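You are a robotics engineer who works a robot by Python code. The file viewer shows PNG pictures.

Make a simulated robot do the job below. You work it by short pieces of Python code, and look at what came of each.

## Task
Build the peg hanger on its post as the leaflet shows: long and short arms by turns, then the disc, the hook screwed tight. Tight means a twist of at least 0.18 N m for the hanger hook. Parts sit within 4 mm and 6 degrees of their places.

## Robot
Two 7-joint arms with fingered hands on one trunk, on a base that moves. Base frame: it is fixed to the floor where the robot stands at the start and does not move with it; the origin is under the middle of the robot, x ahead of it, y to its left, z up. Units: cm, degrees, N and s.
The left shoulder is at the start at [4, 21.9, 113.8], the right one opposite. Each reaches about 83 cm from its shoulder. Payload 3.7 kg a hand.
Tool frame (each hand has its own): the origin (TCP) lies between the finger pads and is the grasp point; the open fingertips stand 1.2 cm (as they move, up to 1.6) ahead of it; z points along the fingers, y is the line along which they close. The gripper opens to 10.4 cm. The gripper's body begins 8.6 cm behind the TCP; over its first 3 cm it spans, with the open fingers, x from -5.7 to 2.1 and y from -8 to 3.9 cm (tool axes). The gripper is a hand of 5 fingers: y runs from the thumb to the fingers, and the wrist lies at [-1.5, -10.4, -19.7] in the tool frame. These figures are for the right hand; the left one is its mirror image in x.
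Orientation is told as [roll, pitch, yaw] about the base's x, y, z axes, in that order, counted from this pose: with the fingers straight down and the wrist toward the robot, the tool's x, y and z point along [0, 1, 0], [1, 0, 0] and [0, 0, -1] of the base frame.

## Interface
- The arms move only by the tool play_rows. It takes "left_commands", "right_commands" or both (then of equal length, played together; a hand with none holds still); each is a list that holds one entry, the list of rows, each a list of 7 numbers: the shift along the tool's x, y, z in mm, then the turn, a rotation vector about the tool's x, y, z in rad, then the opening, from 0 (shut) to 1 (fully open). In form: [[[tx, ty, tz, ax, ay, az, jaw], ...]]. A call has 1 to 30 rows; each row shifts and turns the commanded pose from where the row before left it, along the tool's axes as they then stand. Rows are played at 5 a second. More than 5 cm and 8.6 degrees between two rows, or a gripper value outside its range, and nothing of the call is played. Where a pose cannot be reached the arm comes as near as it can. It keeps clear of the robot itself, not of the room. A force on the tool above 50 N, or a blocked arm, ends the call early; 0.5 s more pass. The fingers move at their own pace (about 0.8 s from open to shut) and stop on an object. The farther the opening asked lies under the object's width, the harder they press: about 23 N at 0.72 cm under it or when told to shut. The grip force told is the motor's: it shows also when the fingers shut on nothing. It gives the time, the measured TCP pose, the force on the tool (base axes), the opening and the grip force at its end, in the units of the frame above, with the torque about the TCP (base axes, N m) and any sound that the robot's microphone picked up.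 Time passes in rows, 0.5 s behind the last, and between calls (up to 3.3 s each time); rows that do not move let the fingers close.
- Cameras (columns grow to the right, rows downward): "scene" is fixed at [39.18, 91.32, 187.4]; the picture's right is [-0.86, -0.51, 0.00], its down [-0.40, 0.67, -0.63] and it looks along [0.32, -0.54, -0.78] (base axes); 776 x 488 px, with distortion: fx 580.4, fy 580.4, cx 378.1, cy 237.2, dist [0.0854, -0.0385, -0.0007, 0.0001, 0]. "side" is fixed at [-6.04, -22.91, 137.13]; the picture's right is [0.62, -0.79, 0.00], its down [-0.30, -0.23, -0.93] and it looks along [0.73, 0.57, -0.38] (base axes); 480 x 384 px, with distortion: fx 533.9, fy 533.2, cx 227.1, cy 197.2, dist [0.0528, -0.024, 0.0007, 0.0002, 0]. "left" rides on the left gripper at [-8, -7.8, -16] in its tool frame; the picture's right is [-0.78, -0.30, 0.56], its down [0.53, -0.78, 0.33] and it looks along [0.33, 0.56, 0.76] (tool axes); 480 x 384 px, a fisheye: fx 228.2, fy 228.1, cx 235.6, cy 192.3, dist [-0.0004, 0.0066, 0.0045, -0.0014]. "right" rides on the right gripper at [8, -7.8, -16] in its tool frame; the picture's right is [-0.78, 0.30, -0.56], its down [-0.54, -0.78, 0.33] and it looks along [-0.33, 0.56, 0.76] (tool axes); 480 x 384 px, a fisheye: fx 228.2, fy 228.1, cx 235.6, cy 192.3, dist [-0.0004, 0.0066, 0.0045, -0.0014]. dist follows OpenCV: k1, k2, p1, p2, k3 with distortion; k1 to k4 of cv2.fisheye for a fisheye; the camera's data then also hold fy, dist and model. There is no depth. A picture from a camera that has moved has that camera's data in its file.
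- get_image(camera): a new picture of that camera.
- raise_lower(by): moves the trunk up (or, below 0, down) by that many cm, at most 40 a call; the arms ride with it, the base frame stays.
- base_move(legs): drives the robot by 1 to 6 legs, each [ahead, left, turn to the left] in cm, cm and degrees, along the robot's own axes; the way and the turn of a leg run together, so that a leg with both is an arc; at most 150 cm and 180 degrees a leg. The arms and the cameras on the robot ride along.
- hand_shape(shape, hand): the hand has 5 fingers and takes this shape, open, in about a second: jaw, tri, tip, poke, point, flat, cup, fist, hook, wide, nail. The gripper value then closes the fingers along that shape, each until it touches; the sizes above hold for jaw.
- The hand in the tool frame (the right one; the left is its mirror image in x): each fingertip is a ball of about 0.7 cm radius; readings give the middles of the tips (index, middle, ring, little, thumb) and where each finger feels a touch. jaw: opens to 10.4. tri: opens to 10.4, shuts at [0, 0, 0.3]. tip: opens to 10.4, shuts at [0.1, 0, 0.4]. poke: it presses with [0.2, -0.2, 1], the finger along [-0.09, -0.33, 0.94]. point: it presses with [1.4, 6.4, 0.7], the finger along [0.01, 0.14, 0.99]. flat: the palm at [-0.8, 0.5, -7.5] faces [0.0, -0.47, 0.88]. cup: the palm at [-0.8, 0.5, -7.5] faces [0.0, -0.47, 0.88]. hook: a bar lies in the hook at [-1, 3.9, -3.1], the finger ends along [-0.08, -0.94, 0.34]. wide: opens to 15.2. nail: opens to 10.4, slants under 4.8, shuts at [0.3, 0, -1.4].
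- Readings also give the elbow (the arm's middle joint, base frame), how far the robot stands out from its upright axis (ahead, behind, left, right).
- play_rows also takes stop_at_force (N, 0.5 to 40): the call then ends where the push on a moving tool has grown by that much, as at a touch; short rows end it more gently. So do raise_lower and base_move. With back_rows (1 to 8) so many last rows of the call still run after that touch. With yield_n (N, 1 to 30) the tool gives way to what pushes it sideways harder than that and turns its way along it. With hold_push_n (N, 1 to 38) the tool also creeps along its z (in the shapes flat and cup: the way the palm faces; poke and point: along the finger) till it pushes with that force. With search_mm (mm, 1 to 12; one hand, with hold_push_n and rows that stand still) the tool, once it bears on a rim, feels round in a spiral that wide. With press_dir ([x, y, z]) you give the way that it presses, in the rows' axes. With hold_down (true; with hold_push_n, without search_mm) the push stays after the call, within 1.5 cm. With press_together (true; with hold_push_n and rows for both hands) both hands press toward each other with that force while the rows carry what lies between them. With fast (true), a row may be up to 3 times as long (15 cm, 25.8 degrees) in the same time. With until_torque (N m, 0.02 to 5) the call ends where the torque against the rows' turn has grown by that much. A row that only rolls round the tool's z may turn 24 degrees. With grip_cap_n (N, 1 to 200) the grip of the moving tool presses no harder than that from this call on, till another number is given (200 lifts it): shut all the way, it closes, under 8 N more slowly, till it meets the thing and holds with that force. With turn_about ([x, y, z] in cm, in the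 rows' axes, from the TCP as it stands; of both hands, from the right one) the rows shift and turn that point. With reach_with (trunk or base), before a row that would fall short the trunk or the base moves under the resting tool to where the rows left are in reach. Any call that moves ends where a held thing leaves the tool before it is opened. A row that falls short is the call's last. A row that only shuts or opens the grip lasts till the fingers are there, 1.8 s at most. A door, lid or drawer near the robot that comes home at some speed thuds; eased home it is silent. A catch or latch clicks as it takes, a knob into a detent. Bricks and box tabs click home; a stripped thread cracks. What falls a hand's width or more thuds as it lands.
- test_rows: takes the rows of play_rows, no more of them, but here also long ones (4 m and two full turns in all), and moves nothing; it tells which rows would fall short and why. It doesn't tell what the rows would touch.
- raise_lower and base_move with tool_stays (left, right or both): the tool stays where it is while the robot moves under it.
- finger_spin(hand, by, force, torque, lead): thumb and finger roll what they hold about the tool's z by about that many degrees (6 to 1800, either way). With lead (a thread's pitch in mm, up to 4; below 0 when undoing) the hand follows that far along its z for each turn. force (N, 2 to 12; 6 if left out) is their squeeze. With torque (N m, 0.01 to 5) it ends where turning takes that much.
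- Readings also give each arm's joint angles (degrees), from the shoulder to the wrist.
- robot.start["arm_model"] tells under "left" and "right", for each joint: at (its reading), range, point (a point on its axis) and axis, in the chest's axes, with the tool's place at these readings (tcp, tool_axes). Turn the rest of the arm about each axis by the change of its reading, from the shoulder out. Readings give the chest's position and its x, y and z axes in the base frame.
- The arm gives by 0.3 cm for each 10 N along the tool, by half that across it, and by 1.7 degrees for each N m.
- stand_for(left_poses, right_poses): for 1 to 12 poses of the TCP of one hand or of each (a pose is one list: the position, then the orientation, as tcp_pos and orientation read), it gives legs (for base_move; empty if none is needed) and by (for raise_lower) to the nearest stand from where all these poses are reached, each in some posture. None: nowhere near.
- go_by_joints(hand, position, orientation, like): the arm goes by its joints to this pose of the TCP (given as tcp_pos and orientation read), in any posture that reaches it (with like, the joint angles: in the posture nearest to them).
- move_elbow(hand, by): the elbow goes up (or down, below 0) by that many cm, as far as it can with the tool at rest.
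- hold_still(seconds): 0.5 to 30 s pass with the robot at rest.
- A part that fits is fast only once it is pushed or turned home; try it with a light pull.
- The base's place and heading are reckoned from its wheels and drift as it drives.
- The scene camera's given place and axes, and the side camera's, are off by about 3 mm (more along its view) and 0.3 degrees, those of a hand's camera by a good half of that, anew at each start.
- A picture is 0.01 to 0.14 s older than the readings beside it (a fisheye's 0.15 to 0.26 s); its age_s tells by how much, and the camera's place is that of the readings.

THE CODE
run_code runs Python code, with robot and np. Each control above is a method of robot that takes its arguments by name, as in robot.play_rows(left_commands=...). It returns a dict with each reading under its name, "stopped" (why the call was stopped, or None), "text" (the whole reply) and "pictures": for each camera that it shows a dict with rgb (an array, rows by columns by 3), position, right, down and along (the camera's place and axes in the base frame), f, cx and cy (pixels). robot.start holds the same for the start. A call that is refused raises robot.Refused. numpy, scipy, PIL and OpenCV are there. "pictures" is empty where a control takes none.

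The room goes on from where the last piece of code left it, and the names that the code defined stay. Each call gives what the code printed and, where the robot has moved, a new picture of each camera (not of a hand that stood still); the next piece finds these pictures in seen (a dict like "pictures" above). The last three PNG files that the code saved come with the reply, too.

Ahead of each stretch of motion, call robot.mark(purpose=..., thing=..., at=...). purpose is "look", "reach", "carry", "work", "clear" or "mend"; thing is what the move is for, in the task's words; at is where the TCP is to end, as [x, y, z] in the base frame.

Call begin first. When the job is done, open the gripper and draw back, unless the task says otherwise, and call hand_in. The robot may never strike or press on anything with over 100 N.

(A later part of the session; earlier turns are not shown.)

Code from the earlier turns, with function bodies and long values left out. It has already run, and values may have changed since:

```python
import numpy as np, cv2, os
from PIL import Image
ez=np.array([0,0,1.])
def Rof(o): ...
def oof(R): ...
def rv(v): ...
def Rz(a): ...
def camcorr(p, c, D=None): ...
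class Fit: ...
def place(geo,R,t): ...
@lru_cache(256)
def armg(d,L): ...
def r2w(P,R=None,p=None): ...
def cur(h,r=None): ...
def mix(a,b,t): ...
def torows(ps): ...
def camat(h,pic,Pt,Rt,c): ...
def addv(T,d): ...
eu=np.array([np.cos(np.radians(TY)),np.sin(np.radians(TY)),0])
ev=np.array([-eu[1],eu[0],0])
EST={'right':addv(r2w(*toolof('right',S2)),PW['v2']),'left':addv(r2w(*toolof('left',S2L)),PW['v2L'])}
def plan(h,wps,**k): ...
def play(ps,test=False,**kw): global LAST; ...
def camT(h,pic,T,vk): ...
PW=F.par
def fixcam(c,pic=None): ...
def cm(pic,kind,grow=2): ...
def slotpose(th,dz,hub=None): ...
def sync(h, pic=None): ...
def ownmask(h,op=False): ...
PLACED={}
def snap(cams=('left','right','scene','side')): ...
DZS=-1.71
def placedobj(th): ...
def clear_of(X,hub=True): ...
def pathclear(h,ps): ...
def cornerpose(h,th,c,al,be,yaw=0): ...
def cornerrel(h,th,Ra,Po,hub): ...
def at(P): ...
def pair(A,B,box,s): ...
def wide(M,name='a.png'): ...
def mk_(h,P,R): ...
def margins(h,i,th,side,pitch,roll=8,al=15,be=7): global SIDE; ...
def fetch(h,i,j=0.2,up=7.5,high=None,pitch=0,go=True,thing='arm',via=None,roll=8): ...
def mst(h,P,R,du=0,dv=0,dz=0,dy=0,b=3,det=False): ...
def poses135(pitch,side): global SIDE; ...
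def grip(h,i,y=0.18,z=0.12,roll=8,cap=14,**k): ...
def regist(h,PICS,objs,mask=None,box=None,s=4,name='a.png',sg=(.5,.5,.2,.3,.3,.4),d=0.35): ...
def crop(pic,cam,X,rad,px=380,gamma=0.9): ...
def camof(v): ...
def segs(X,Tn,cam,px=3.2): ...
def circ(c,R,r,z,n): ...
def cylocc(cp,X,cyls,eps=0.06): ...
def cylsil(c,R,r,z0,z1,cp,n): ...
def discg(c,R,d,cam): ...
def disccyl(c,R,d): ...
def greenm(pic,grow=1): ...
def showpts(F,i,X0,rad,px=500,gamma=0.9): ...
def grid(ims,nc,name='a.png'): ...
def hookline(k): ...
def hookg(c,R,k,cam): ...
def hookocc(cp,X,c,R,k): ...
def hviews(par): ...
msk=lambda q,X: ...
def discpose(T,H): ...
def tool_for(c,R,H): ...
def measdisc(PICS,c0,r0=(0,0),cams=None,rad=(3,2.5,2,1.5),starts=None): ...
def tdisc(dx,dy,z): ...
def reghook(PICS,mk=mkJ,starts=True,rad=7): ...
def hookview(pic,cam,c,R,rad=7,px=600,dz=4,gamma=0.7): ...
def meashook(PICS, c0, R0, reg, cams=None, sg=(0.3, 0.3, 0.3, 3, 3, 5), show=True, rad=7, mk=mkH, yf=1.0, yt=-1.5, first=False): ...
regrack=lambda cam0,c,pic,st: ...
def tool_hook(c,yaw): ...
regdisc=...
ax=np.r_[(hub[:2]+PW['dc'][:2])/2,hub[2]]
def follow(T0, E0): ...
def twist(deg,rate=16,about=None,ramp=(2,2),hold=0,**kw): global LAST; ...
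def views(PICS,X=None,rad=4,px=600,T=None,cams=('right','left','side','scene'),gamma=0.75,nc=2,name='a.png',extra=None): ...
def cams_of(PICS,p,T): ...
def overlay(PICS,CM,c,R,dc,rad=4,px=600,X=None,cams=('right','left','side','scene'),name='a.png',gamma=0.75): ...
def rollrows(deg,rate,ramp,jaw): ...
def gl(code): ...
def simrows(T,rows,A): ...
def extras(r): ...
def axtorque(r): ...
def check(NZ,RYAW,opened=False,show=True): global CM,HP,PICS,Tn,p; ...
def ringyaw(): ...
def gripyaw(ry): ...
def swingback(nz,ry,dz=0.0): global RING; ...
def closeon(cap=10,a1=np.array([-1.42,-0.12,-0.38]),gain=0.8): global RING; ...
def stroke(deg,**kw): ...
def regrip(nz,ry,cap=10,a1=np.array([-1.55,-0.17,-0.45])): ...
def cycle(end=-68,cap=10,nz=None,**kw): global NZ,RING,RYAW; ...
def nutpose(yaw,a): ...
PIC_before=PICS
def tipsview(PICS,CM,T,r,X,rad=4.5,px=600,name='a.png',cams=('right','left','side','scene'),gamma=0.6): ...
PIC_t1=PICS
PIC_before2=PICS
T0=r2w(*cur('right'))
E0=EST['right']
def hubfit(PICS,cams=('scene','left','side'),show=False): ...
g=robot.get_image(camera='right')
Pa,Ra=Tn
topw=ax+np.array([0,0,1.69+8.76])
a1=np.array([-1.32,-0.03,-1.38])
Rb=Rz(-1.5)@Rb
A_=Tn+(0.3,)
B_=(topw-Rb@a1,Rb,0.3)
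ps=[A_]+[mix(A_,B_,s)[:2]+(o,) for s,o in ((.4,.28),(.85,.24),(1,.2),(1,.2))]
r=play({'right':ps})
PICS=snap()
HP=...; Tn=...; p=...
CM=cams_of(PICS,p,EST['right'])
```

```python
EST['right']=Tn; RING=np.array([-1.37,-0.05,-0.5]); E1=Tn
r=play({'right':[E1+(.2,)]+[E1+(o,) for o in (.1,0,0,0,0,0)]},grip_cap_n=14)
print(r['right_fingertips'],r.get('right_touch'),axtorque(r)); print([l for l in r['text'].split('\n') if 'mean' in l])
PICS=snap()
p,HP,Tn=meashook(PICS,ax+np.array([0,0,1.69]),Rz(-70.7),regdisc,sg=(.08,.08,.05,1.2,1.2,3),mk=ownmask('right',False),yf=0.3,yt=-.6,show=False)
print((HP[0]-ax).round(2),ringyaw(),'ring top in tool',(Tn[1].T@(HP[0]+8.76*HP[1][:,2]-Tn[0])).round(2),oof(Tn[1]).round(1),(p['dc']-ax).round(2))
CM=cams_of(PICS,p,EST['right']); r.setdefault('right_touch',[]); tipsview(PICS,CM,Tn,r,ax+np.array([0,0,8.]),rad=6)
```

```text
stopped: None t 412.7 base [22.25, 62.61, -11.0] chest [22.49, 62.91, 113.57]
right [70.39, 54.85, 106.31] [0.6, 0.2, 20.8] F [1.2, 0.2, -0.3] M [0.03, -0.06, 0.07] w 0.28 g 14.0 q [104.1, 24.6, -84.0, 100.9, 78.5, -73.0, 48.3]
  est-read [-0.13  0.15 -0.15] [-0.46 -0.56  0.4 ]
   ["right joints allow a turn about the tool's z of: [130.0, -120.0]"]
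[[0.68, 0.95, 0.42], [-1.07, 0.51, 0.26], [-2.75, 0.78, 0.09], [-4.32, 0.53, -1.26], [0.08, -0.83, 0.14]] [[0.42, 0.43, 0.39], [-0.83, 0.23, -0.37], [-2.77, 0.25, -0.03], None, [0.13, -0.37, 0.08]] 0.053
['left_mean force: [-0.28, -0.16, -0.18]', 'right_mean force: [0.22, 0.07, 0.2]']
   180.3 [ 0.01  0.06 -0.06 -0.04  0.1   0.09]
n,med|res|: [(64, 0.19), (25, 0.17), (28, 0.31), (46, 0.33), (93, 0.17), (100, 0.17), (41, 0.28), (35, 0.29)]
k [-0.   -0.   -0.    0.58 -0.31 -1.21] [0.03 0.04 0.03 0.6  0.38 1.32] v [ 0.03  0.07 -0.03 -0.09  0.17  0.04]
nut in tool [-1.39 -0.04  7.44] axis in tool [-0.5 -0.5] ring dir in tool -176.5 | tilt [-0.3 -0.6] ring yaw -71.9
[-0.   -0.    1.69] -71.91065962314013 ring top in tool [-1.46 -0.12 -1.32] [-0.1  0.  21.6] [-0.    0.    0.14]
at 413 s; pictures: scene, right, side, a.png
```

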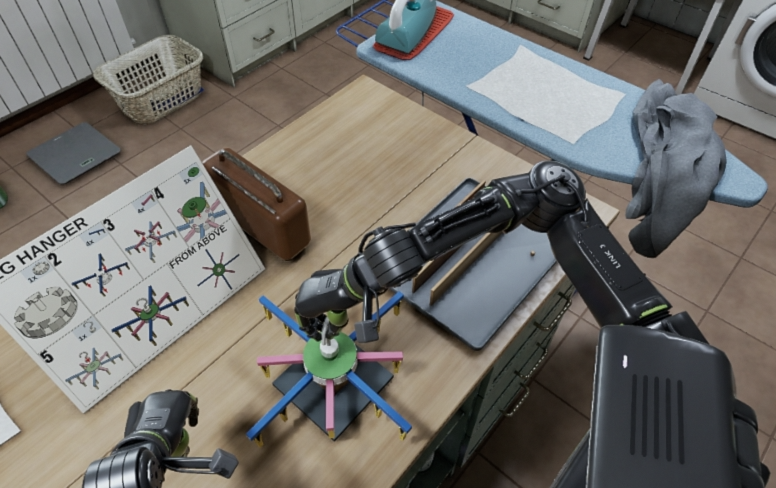

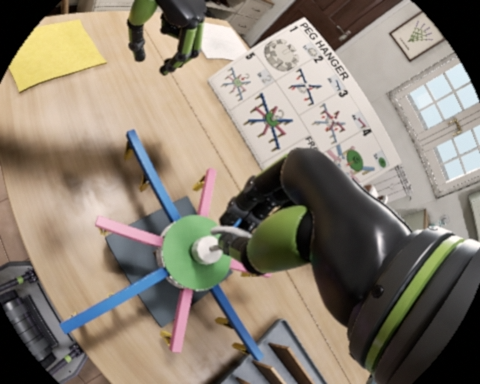

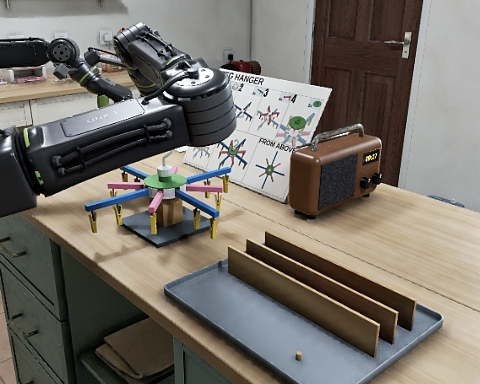

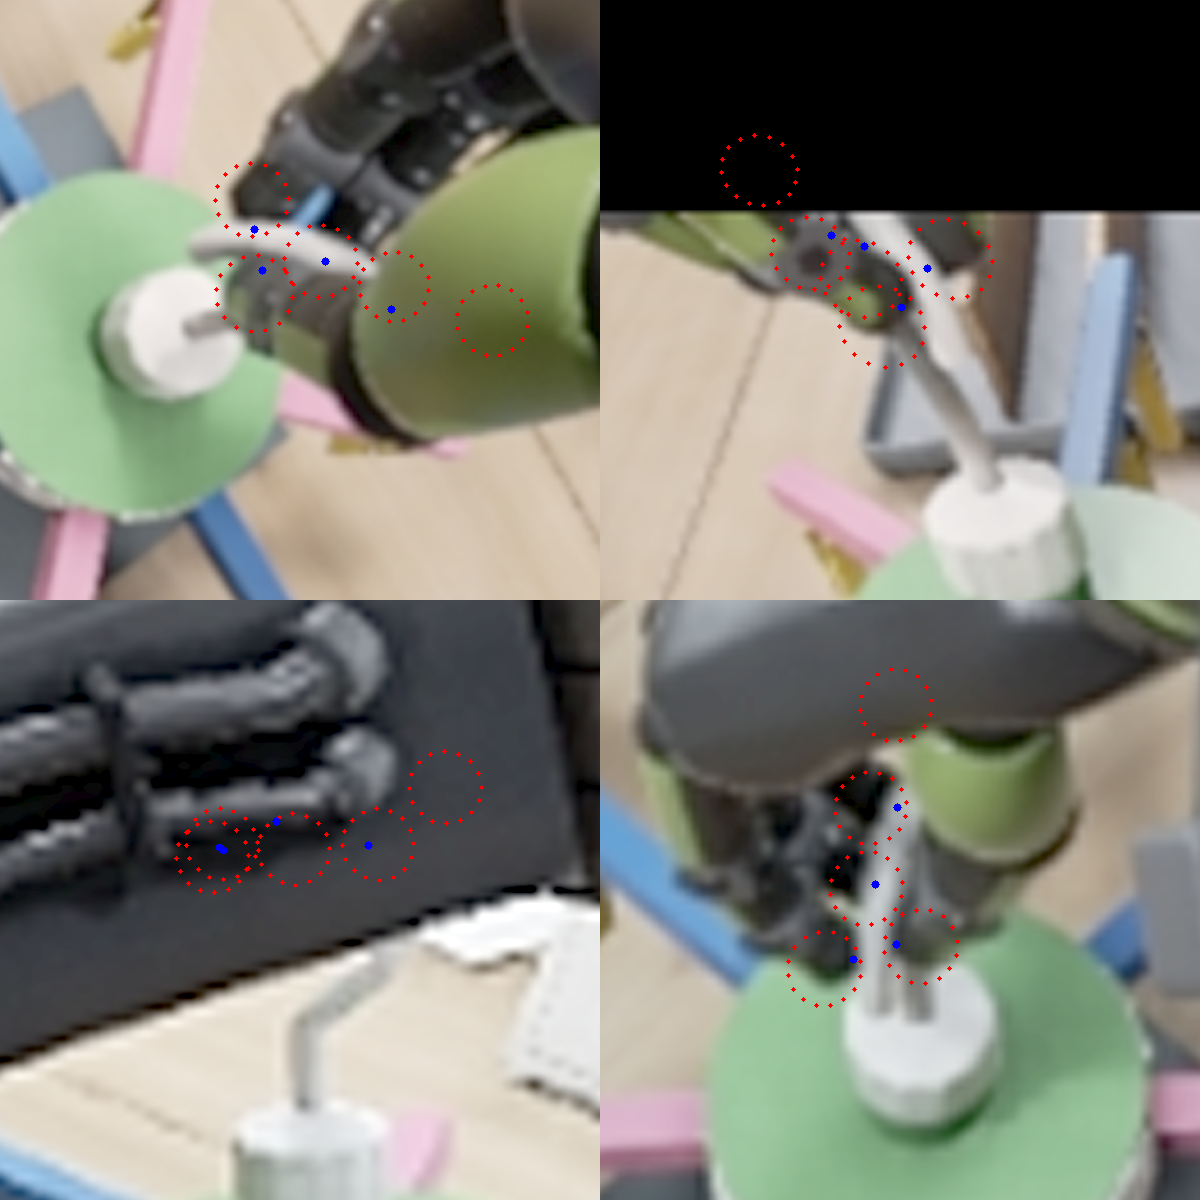

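```python
EST['right']=Tn; RING=np.array([-1.39,-0.05,-0.5]); PIC_before3=PICS
robot.mark(purpose='work',thing='hanger hook',at=at(Tn[0]))
r=twist(22,rate=2,about=RING,ramp=(2,1),hold=0,until_torque=0.19,grip_cap_n=21)
print(r.get('right_touch'),'torque',axtorque(r))
PICS=snap()
p,HP,Tn=meashook(PICS,ax+np.array([0,0,1.69]),Rz(-77),regdisc,sg=(.08,.08,.05,1.2,1.2,8),mk=ownmask('right',False),yf=0.3,yt=-.6,show=False)
print((HP[0]-ax).round(2),ringyaw(),'ring top in tool',(Tn[1].T@(HP[0]+8.76*HP[1][:,2]-Tn[0])).round(2),oof(Tn[1]).round(1),(p['dc']-ax).round(2),'hub yaw',hubfit(PICS,('scene','left'))[3].round(1))
CM=cams_of(PICS,p,EST['right']); overlay(PICS,CM,HP[0],HP[1],p['dc'],rad=7,X=ax+np.array([0,0,5.]))
```

```text
stopped: stopped in row 7 (right hand): the torque grew by the amount asked; the commanded pose is now the measured one t 415.4 base [22.25, 62.61, -11.0] chest [22.46, 62.92, 113.57]
right [70.53, 54.98, 106.16] [0.5, 0.3, 12.7] F [-1.4, 0.2, 0.0] M [0.03, -0.04, 0.21] w 0.14 g 21.3 q [105.2, 22.8, -85.1, 101.2, 75.5, -76.7, 57.9]
  dz -0.15 tips [[0.51, 0.75, 0.29], [-1.03, 0.35, 0.2], [-2.86, 1.02, 0.1], [-4.32, 0.53, -1.26], [-0.08, -0.72, 0.22]] ["right joints allow a turn about the tool's z of: [120.0, -130.0]", 'stopped in row 7 (right hand): the torque grew by the amount asked; the commanded pose is now the measured one']
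  axis point (read) - ax [ 0.03 -0.15  9.65]
[[0.52, 0.38, 0.28], [-0.97, 0.16, -0.31], [-2.89, 0.6, -0.04], None, [0.04, -0.26, 0.12]] torque 0.229
   184.8 [-0.06 -0.05  0.13 -0.04 -0.03  0.04]
n,med|res|: [(63, 0.2), (27, 0.16), (25, 0.24), (43, 0.22), (92, 0.16), (97, 0.26), (34, 0.19), (35, 0.25)]
k [ 0.02 -0.01 -0.    0.67 -0.22  2.49] [0.03 0.04 0.03 0.63 0.4  1.55] v [-0.04 -0.08  0.14  0.02  0.02  0.03]
nut in tool [-1.41  0.08  7.43] axis in tool [-0.7 -0.5] ring dir in tool 178.0 | tilt [-0.2 -0.7] ring yaw -74.5
[ 0.02 -0.01  1.69] -74.50309985455841 ring top in tool [-1.52 -0.   -1.33] [-0.1  0.1 13.5] [0.01 0.   0.14] hub yaw -12.0
at 415 s; pictures: scene, right, side, a.png
```

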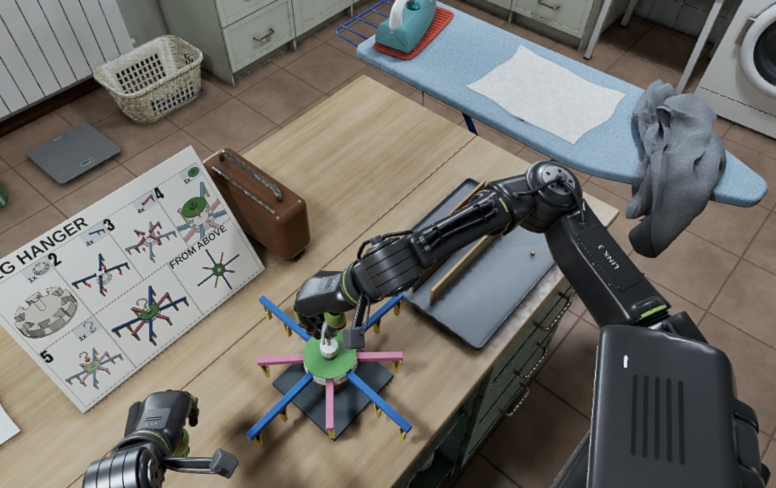

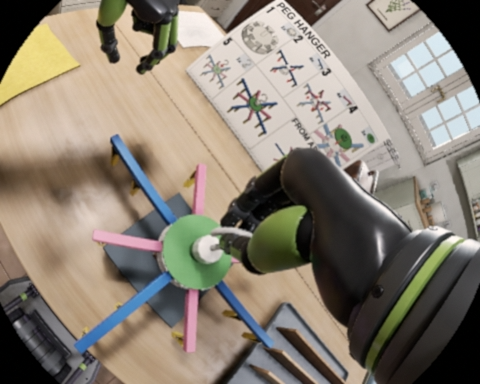

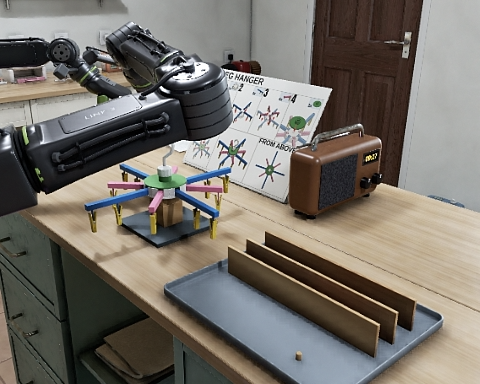

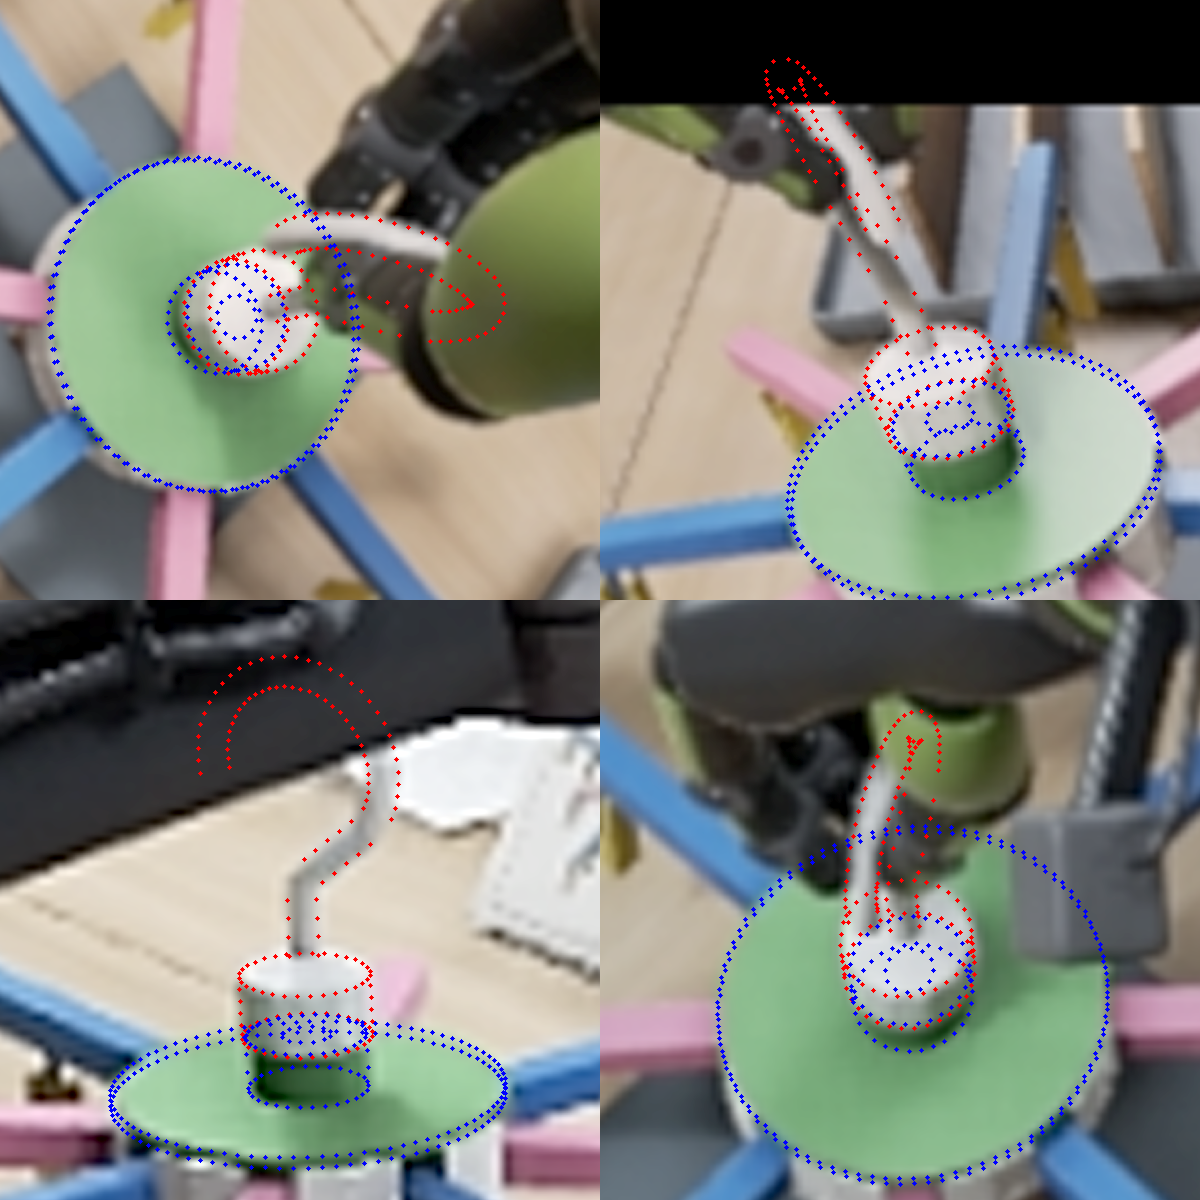

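```python
EST['right']=Tn
r=twist(12,rate=1.5,about=RING,ramp=(1,1),hold=0,until_torque=0.08)
print(r.get('right_touch'),'torque',axtorque(r))
PICS=snap()
p,HP,Tn=meashook(PICS,ax+np.array([0,0,1.69]),Rz(-78),regdisc,sg=(.08,.08,.05,1.2,1.2,8),mk=ownmask('right',False),yf=0.3,yt=-.6,show=False)
print((HP[0]-ax).round(2),ringyaw(),'ring top in tool',(Tn[1].T@(HP[0]+8.76*HP[1][:,2]-Tn[0])).round(2),oof(Tn[1]).round(1),(p['dc']-ax).round(2),'hub yaw',hubfit(PICS,('scene','left'))[3].round(1))
CM=cams_of(PICS,p,EST['right']); overlay(PICS,CM,HP[0],HP[1],p['dc'],rad=7,X=ax+np.array([0,0,5.]))
```

```text
stopped: stopped in row 6 (right hand): the torque grew by the amount asked; the commanded pose is now the measured one t 417.7 base [22.25, 62.61, -11.0] chest [22.43, 62.91, 113.57]
right [70.6, 55.01, 106.07] [0.4, 0.4, 6.3] F [-2.6, 0.7, 0.2] M [0.04, 0.0, 0.3] w 0.04 g 21.3 q [106.0, 21.0, -85.9, 100.7, 73.8, -79.9, 64.7]
  dz -0.09 tips [[0.76, 0.73, 0.31], [-0.98, 0.38, 0.21], [-2.86, 1.02, 0.1], [-4.32, 0.53, -1.26], [-0.08, -0.77, 0.31]] ["right joints allow a turn about the tool's z of: [110.0, -130.0]", 'stopped in row 6 (right hand): the torque grew by the amount asked; the commanded pose is now the measured one']
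  axis point (read) - ax [-0.06 -0.14  9.56]
[[0.58, 0.18, 0.39], [-0.88, 0.23, -0.33], [-2.88, 0.55, 0.06], None, [0.05, -0.41, 0.1]] torque 0.335
   193.0 [ 0.12  0.    0.03  0.02 -0.05  0.04]
n,med|res|: [(74, 0.18), (24, 0.17), (21, 0.26), (57, 0.29), (93, 0.19), (98, 0.23), (40, 0.21), (35, 0.26)]
k [ 0.02 -0.01 -0.01  0.29 -0.23  0.14] [0.03 0.04 0.03 0.63 0.35 1.35] v [ 0.12 -0.02  0.02  0.08 -0.07  0.03]
nut in tool [-1.38  0.05  7.37] axis in tool [-0.4 -0.4] ring dir in tool 175.0 | tilt [-0.2 -0.3] ring yaw -77.9
[ 0.02 -0.01  1.68] -77.85783275873175 ring top in tool [-1.44 -0.02 -1.39] [-0.2  0.2  7.1] [0.   0.01 0.14] hub yaw -12.0
at 418 s; pictures: scene, right, side, a.png
```

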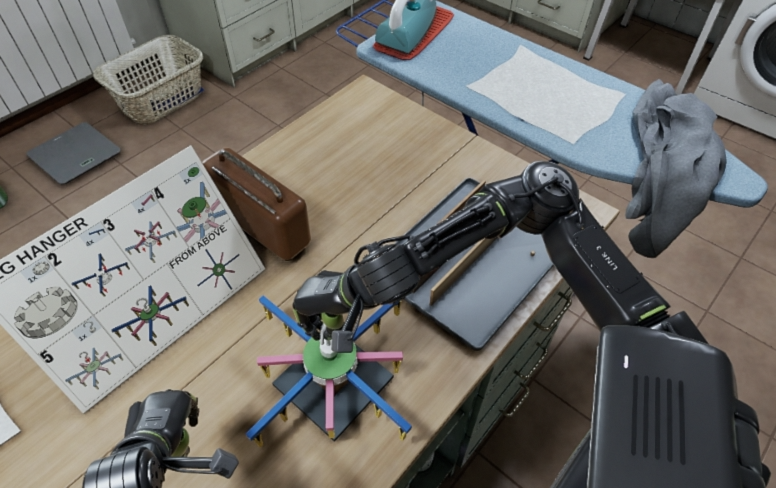

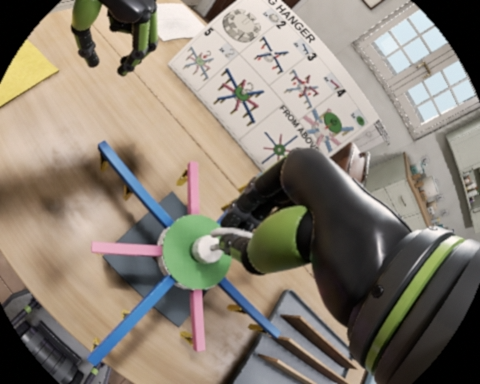

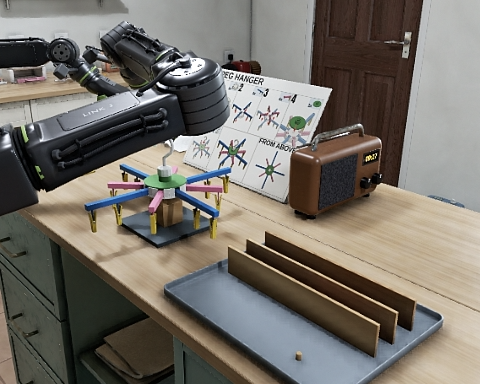

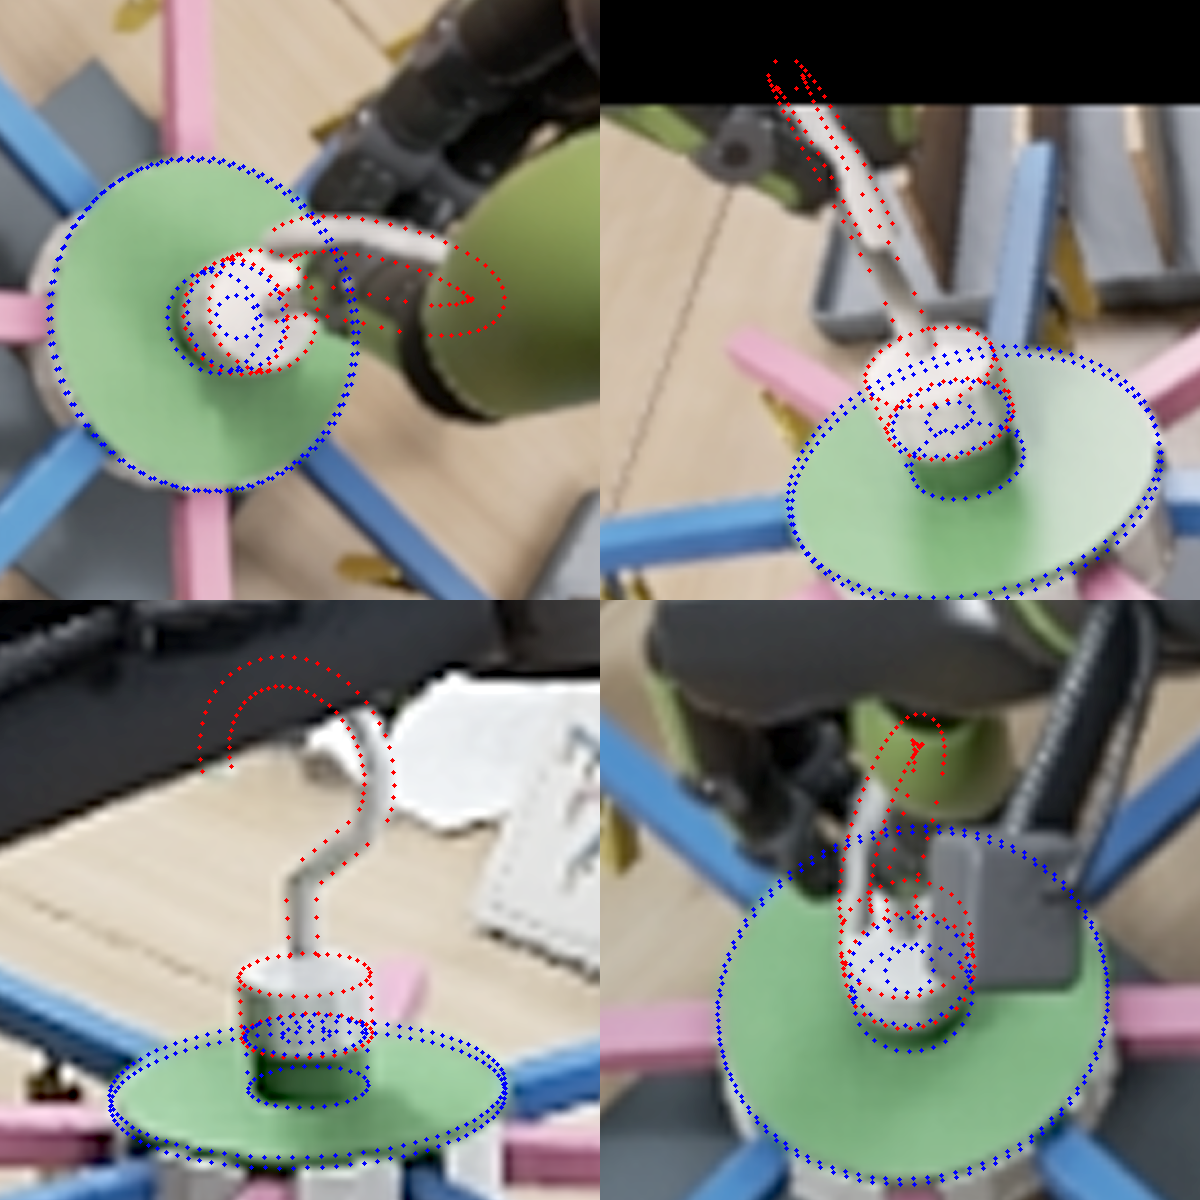

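```python
EST['right']=Tn; Pa,Ra=Tn; ya=oof(Ra)[2]
pr=plan('right',[(Pa,Ra,0.42,0.1),(Pa+5*ez,Rof([0,0,ya+4]),0.6,2.0),(Pa+11*ez-11*eu-10*ev,Rof([0,0,ya+20]),0.8)],v=3.0,ramp=2.5)
Pl,Rl=EST['left']
pl=plan('left',[(Pl+9*ez-7*eu+5*ev,Rl,0.8)],n=len(pr)-1)
for q in pr: print((q[0]-Pa).round(1),oof(q[1])[2].round(0),round(q[2],2))
t=play({'right':pr,'left':pl},test=True)
```

```text
[0. 0. 0.] 7.0 0
[0. 0. 0.] 7.0 0.04
[0. 0. 0.] 7.0 0.18
[0. 0. 0.] 7.0 0.4
[0.  0.  2.5] 9.0 0.51
[-0.6 -0.4  5. ] 12.0 0.6
[-2.6 -1.6  6.2] 14.0 0.64
[-4.7 -2.9  7.2] 17.0 0.67
[-6.8 -4.2  8.2] 20.0 0.71
[-8.9 -5.5  9.2] 22.0 0.74
[-11.   -6.8  10.2] 25.0 0.77
[-12.2  -7.5  10.8] 27.0 0.79
[-12.7  -7.8  11. ] 27.0 0.8
12 rows; every row is in reach
at 418 s; pictures: scene, side
```

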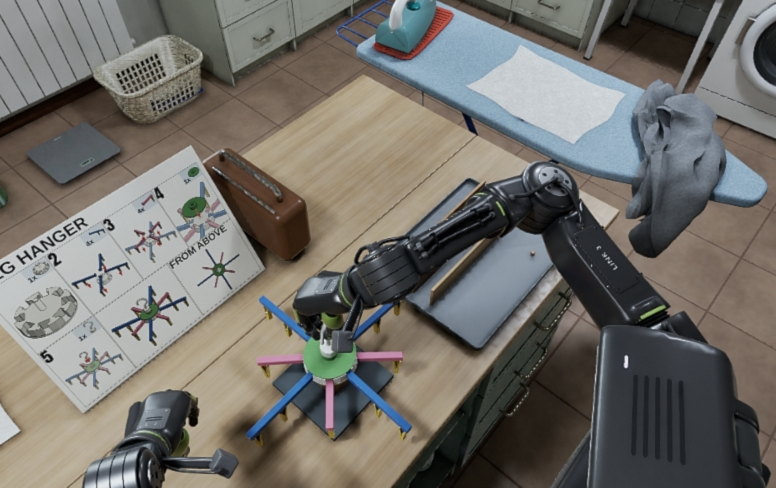

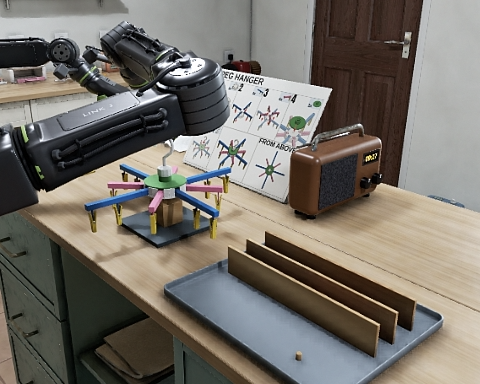

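```python
pr=[pr[0],pr[0][:2]+(.18,),pr[0][:2]+(.38,),(Pa+0.15*ez,Ra,.46),(Pa+1.2*ez,mix(pr[3],pr[4],.5)[1],.5),(Pa+3.1*ez,pr[4][1],.55)]+pr[5:]
pl=plan('left',[(Pl+9*ez-7*eu+5*ev,Rl,0.8)],n=len(pr)-1)
pr.append(pr[-1]); pl.append(pl[-1])
robot.mark(purpose='clear',thing='peg hanger',at=at(pr[-1][0]))
r=play({'right':pr,'left':pl}); sync('right'); sync('left')
PICS=snap()
ims=[]
for c in ('right','left','side','scene'):
    cam=camat(c,PICS[c],*EST[c],PW[c]) if c in('left','right') else camcorr(PICS[c],PW[c])
    ims.append(crop(PICS[c],cam,ax+np.array([0,0,1.]),20,700,0.8)[0])
grid(ims,2)
```

```text
stopped: None t 421.5 base [22.25, 62.61, -11.0] chest [22.33, 62.8, 113.54]
right [57.96, 47.17, 117.17] [0.5, -0.1, 26.2] F [-0.1, 0.1, -0.9] M [-0.01, -0.02, 0.01] w 8.4 g 0.0 q [113.7, 42.7, -68.5, 115.8, 98.9, -86.2, 42.1]
left [74.22, 83.37, 111.03] [3.1, -5.5, -54.8] F [-0.1, 0.2, 0.3] M [0.02, -0.01, 0.0] w 8.28 g 0.1 q [121.3, 72.6, -97.1, 101.8, 110.5, -68.1, -13.4]
  est-read [-0.07  0.23 -0.12] [-0.49 -0.14  0.6 ]
  est-read [-0.42  0.21  0.46] [ 0.48 -0.2   0.84]
   ["left joints allow a turn about the tool's z of: [130.0, -190.0]", "right joints allow a turn about the tool's z of: [170.0, -140.0]"]
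at 421 s; pictures: scene, right, left, side, a.png
```

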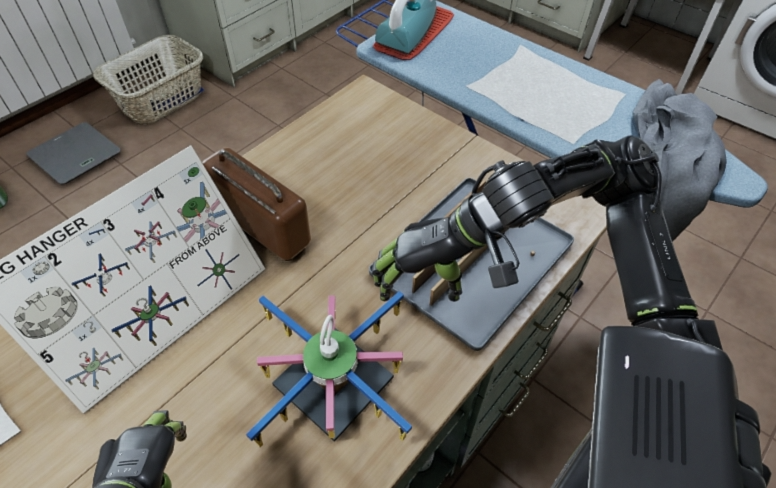

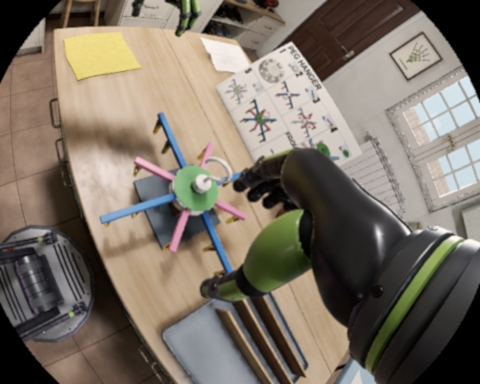

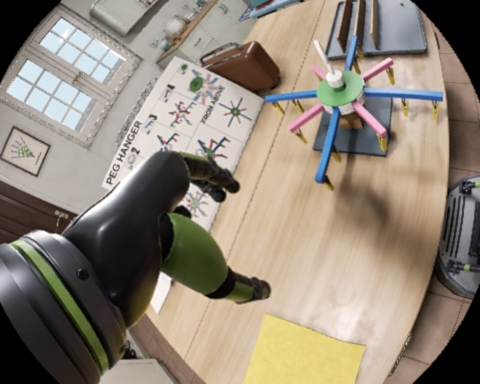

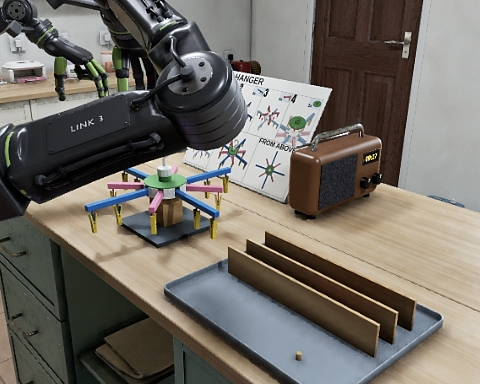

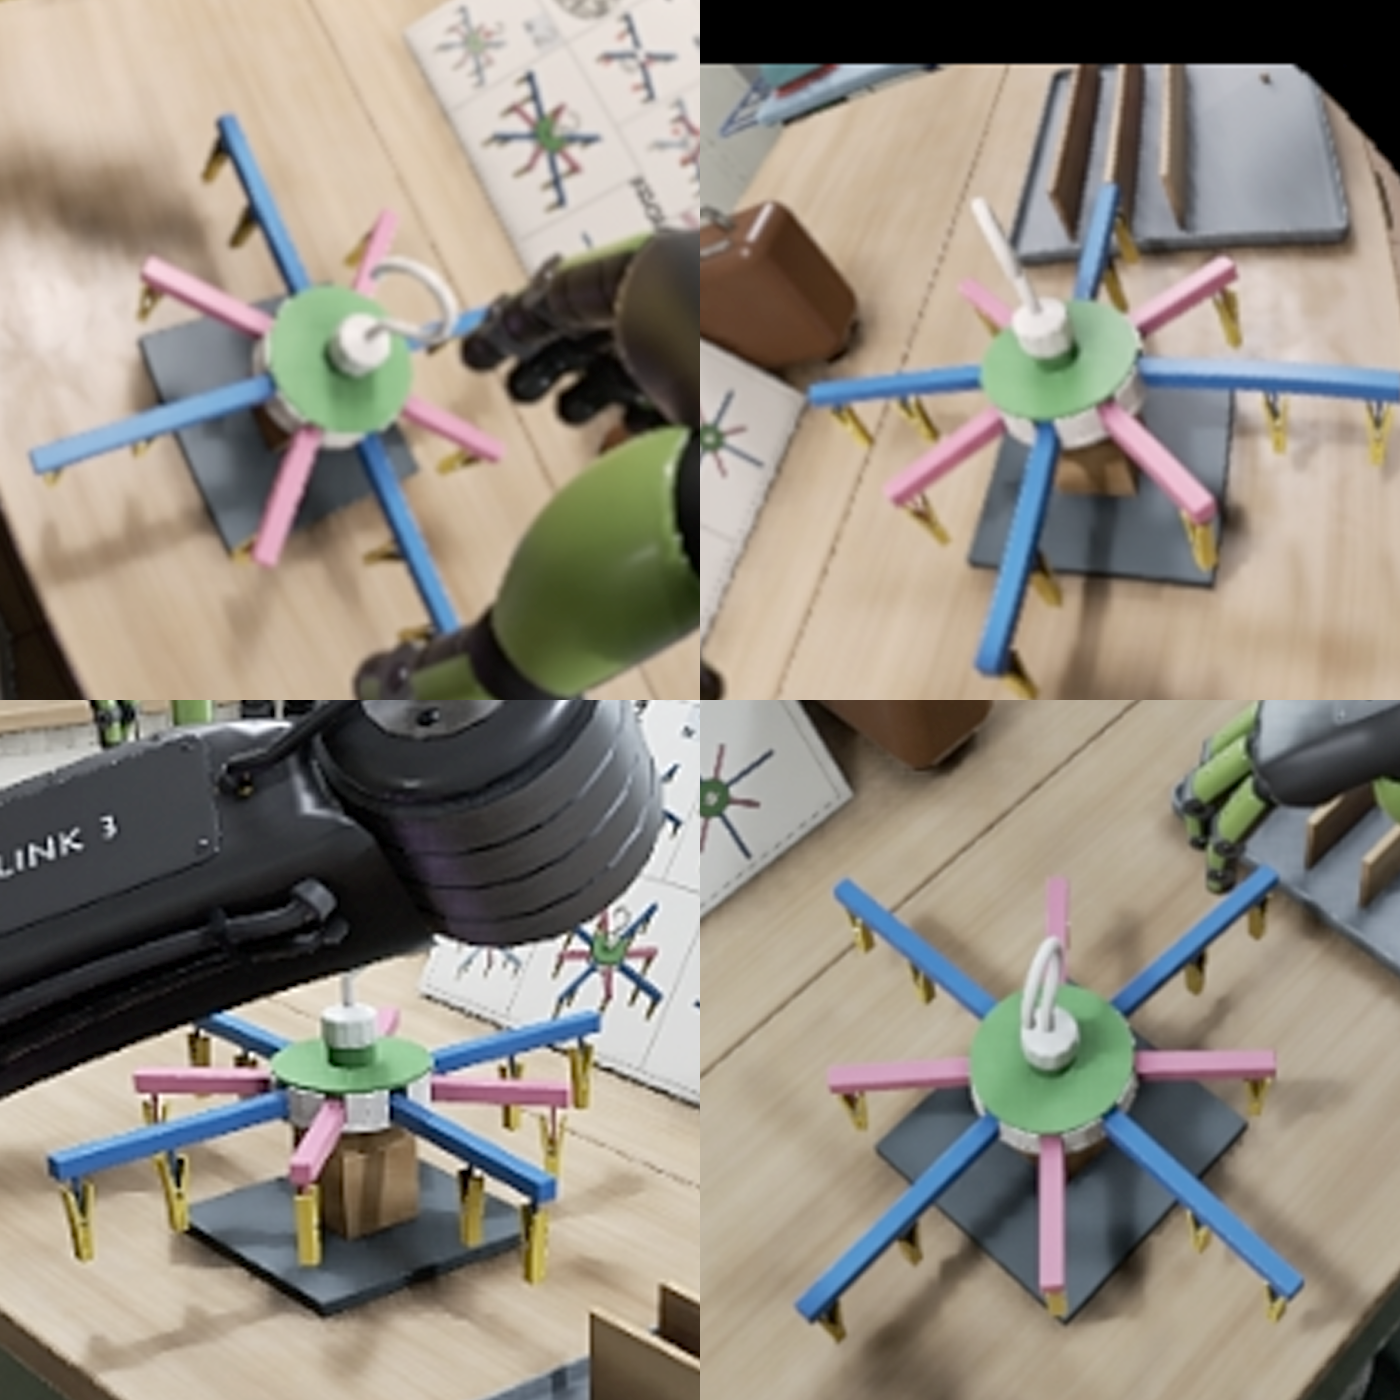

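```python
par=dict(PW); par['v']=np.zeros(6); par['vo']=np.zeros(6); TH=sorted(PLACED)
for t in TH: par['e%d'%t]=np.zeros(4)
def armobj(t):
    def f(p):
        Ra_,Po=slotpose(t,DZS+0.05,p['hub']); e=p['e%d'%t]
        return place(armg(tuple(p['ad']),p['L'][PLACED[t]]),Ra_@rv([0,2.3+e[2],e[3]]),Po+Ra_[:,0]*e[0]+ez*e[1])
    return f
vv=[]
for c in ('scene','left','side','right'):
    pic=PICS[c]; cf=camT('left',pic,EST['left'],'vo') if c=='left' else camT('right',pic,EST['right'],'v') if c=='right' else fixcam(c,pic)
    col=(lambda a,b:(lambda q,X:(a(q,X)|b(q,X))&(np.linalg.norm(X[:,:2]-ax[:2],axis=1)>5.3)))(cm(pic,0,2),cm(pic,1,2))
    vv.append((pic,cf,[armobj(t) for t in TH],col))
S={'hub':[.1,.1,.05,3.],'vo':[.5,.5,.5,.6,.6,.6],'v':[.5,.5,.5,.6,.6,.6]}
F=Fit(par,S,vv); q=F.solve((5,4,3,2),verbose=False)
F=Fit(q,dict(S,**{'e%d'%t:[.3,.2,2,2] for t in TH}),vv,mean=par); q=F.solve((3,2,1.5),verbose=False)
print('hub',(q['hub'][:3]-ax).round(2),q['hub'][3].round(1))
for t in TH: print(t,PLACED[t],'radial, height (cm), droop, yaw (deg):',q['e%d'%t].round(2))
EST['left']=addv(EST['left'],q['vo']); EST['right']=addv(EST['right'],q['v'])
p,HP,Tn=meashook(PICS,ax+np.array([0,0,1.69]),Rz(-78),regdisc,sg=(.1,.1,.1,1.5,1.5,6),mk=ownmask('right',True),yf=4,yt=-4,show=False)
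print('hook',(HP[0]-ax).round(2),round(ringyaw()-q['hub'][3],1),'disc',(p['dc']-ax).round(2))
s0=robot.start['pictures']
Image.fromarray(np.vstack([s0['scene']['rgb'],PICS['scene']['rgb'].astype(np.uint8)])).save('b.png')
CM=cams_of(PICS,p,EST['right']); views(PICS,X=ax+np.array([0,0,1.]),rad=7,extra=[],T=Tn)
```

```text
hub [-0.03 -0.    0.02] -12.5
-135 1 radial, height (cm), droop, yaw (deg): [-0.07  0.   -1.46 -0.41]
-90 0 radial, height (cm), droop, yaw (deg): [ 0.08  0.01 -1.57 -0.91]
-45 1 radial, height (cm), droop, yaw (deg): [ 0.03  0.03 -1.13  0.37]
0 0 radial, height (cm), droop, yaw (deg): [-0.    0.03 -1.39  1.2 ]
45 1 radial, height (cm), droop, yaw (deg): [-0.07  0.08 -0.94  1.05]
90 0 radial, height (cm), droop, yaw (deg): [-0.03  0.1  -1.11  1.9 ]
135 1 radial, height (cm), droop, yaw (deg): [-0.07  0.04 -1.01  1.03]
180 0 radial, height (cm), droop, yaw (deg): [-0.01 -0.   -1.41 -0.21]
   210.0 [ 0.37  0.06 -0.3  -0.13 -0.07  0.04]
n,med|res|: [(74, 0.22), (53, 0.28), (48, 0.22), (39, 0.23), (99, 0.24), (103, 0.25), (63, 0.16), (42, 0.25)]
k [ 0.01  0.    0.    0.02 -0.06  3.34] [0.04 0.04 0.04 0.64 0.34 0.75] v [ 0.26  0.04 -0.29 -0.09 -0.13 -0.  ]
nut in tool [-0.03 13.91 18.21] axis in tool [0.2 0.2] ring dir in tool -168.6 | tilt [-0.1 -0. ] ring yaw -74.7
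hook [0.01 0.   1.69] -62.1 disc [-0.03 -0.    0.13]
at 421 s; pictures: b.png, a.png
```

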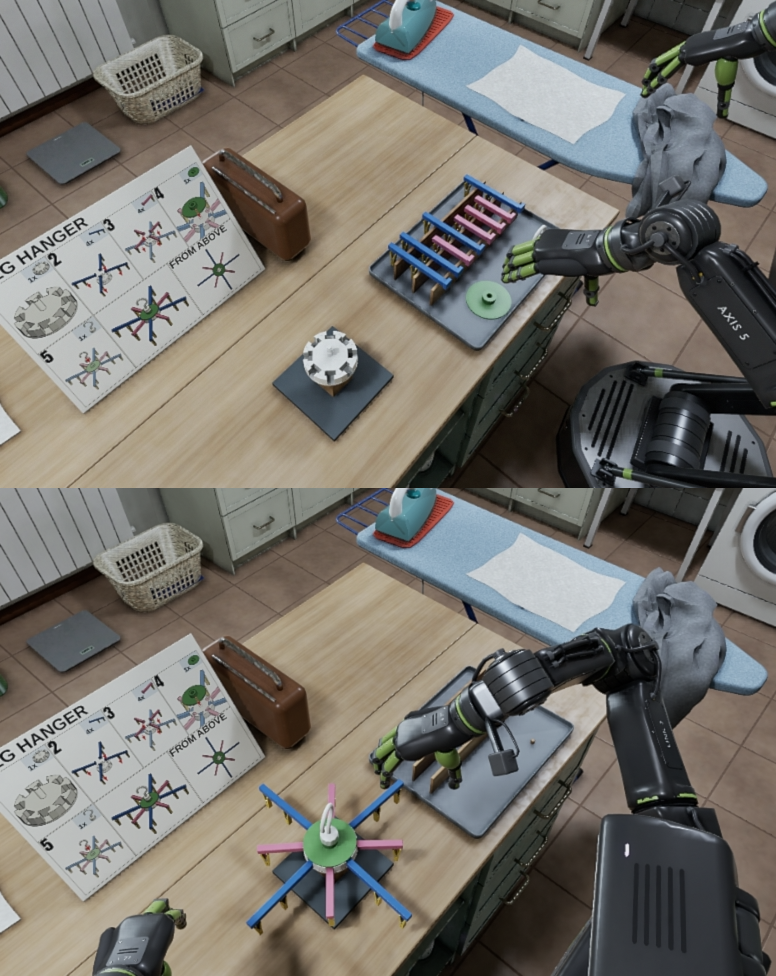

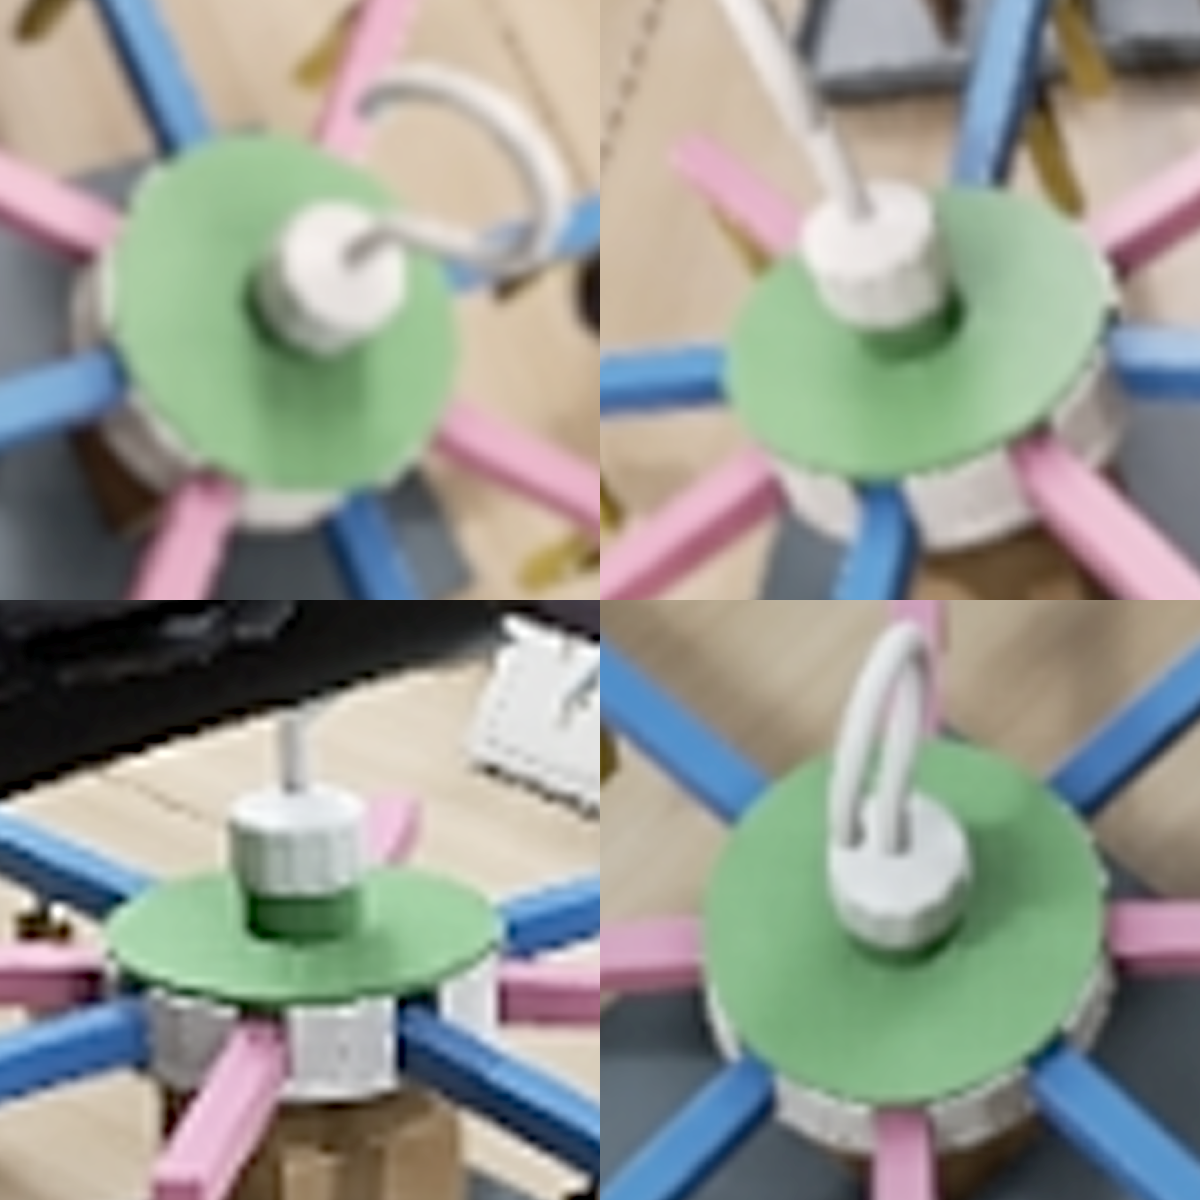

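Request:
hand_in()

```text
Handed in.
```

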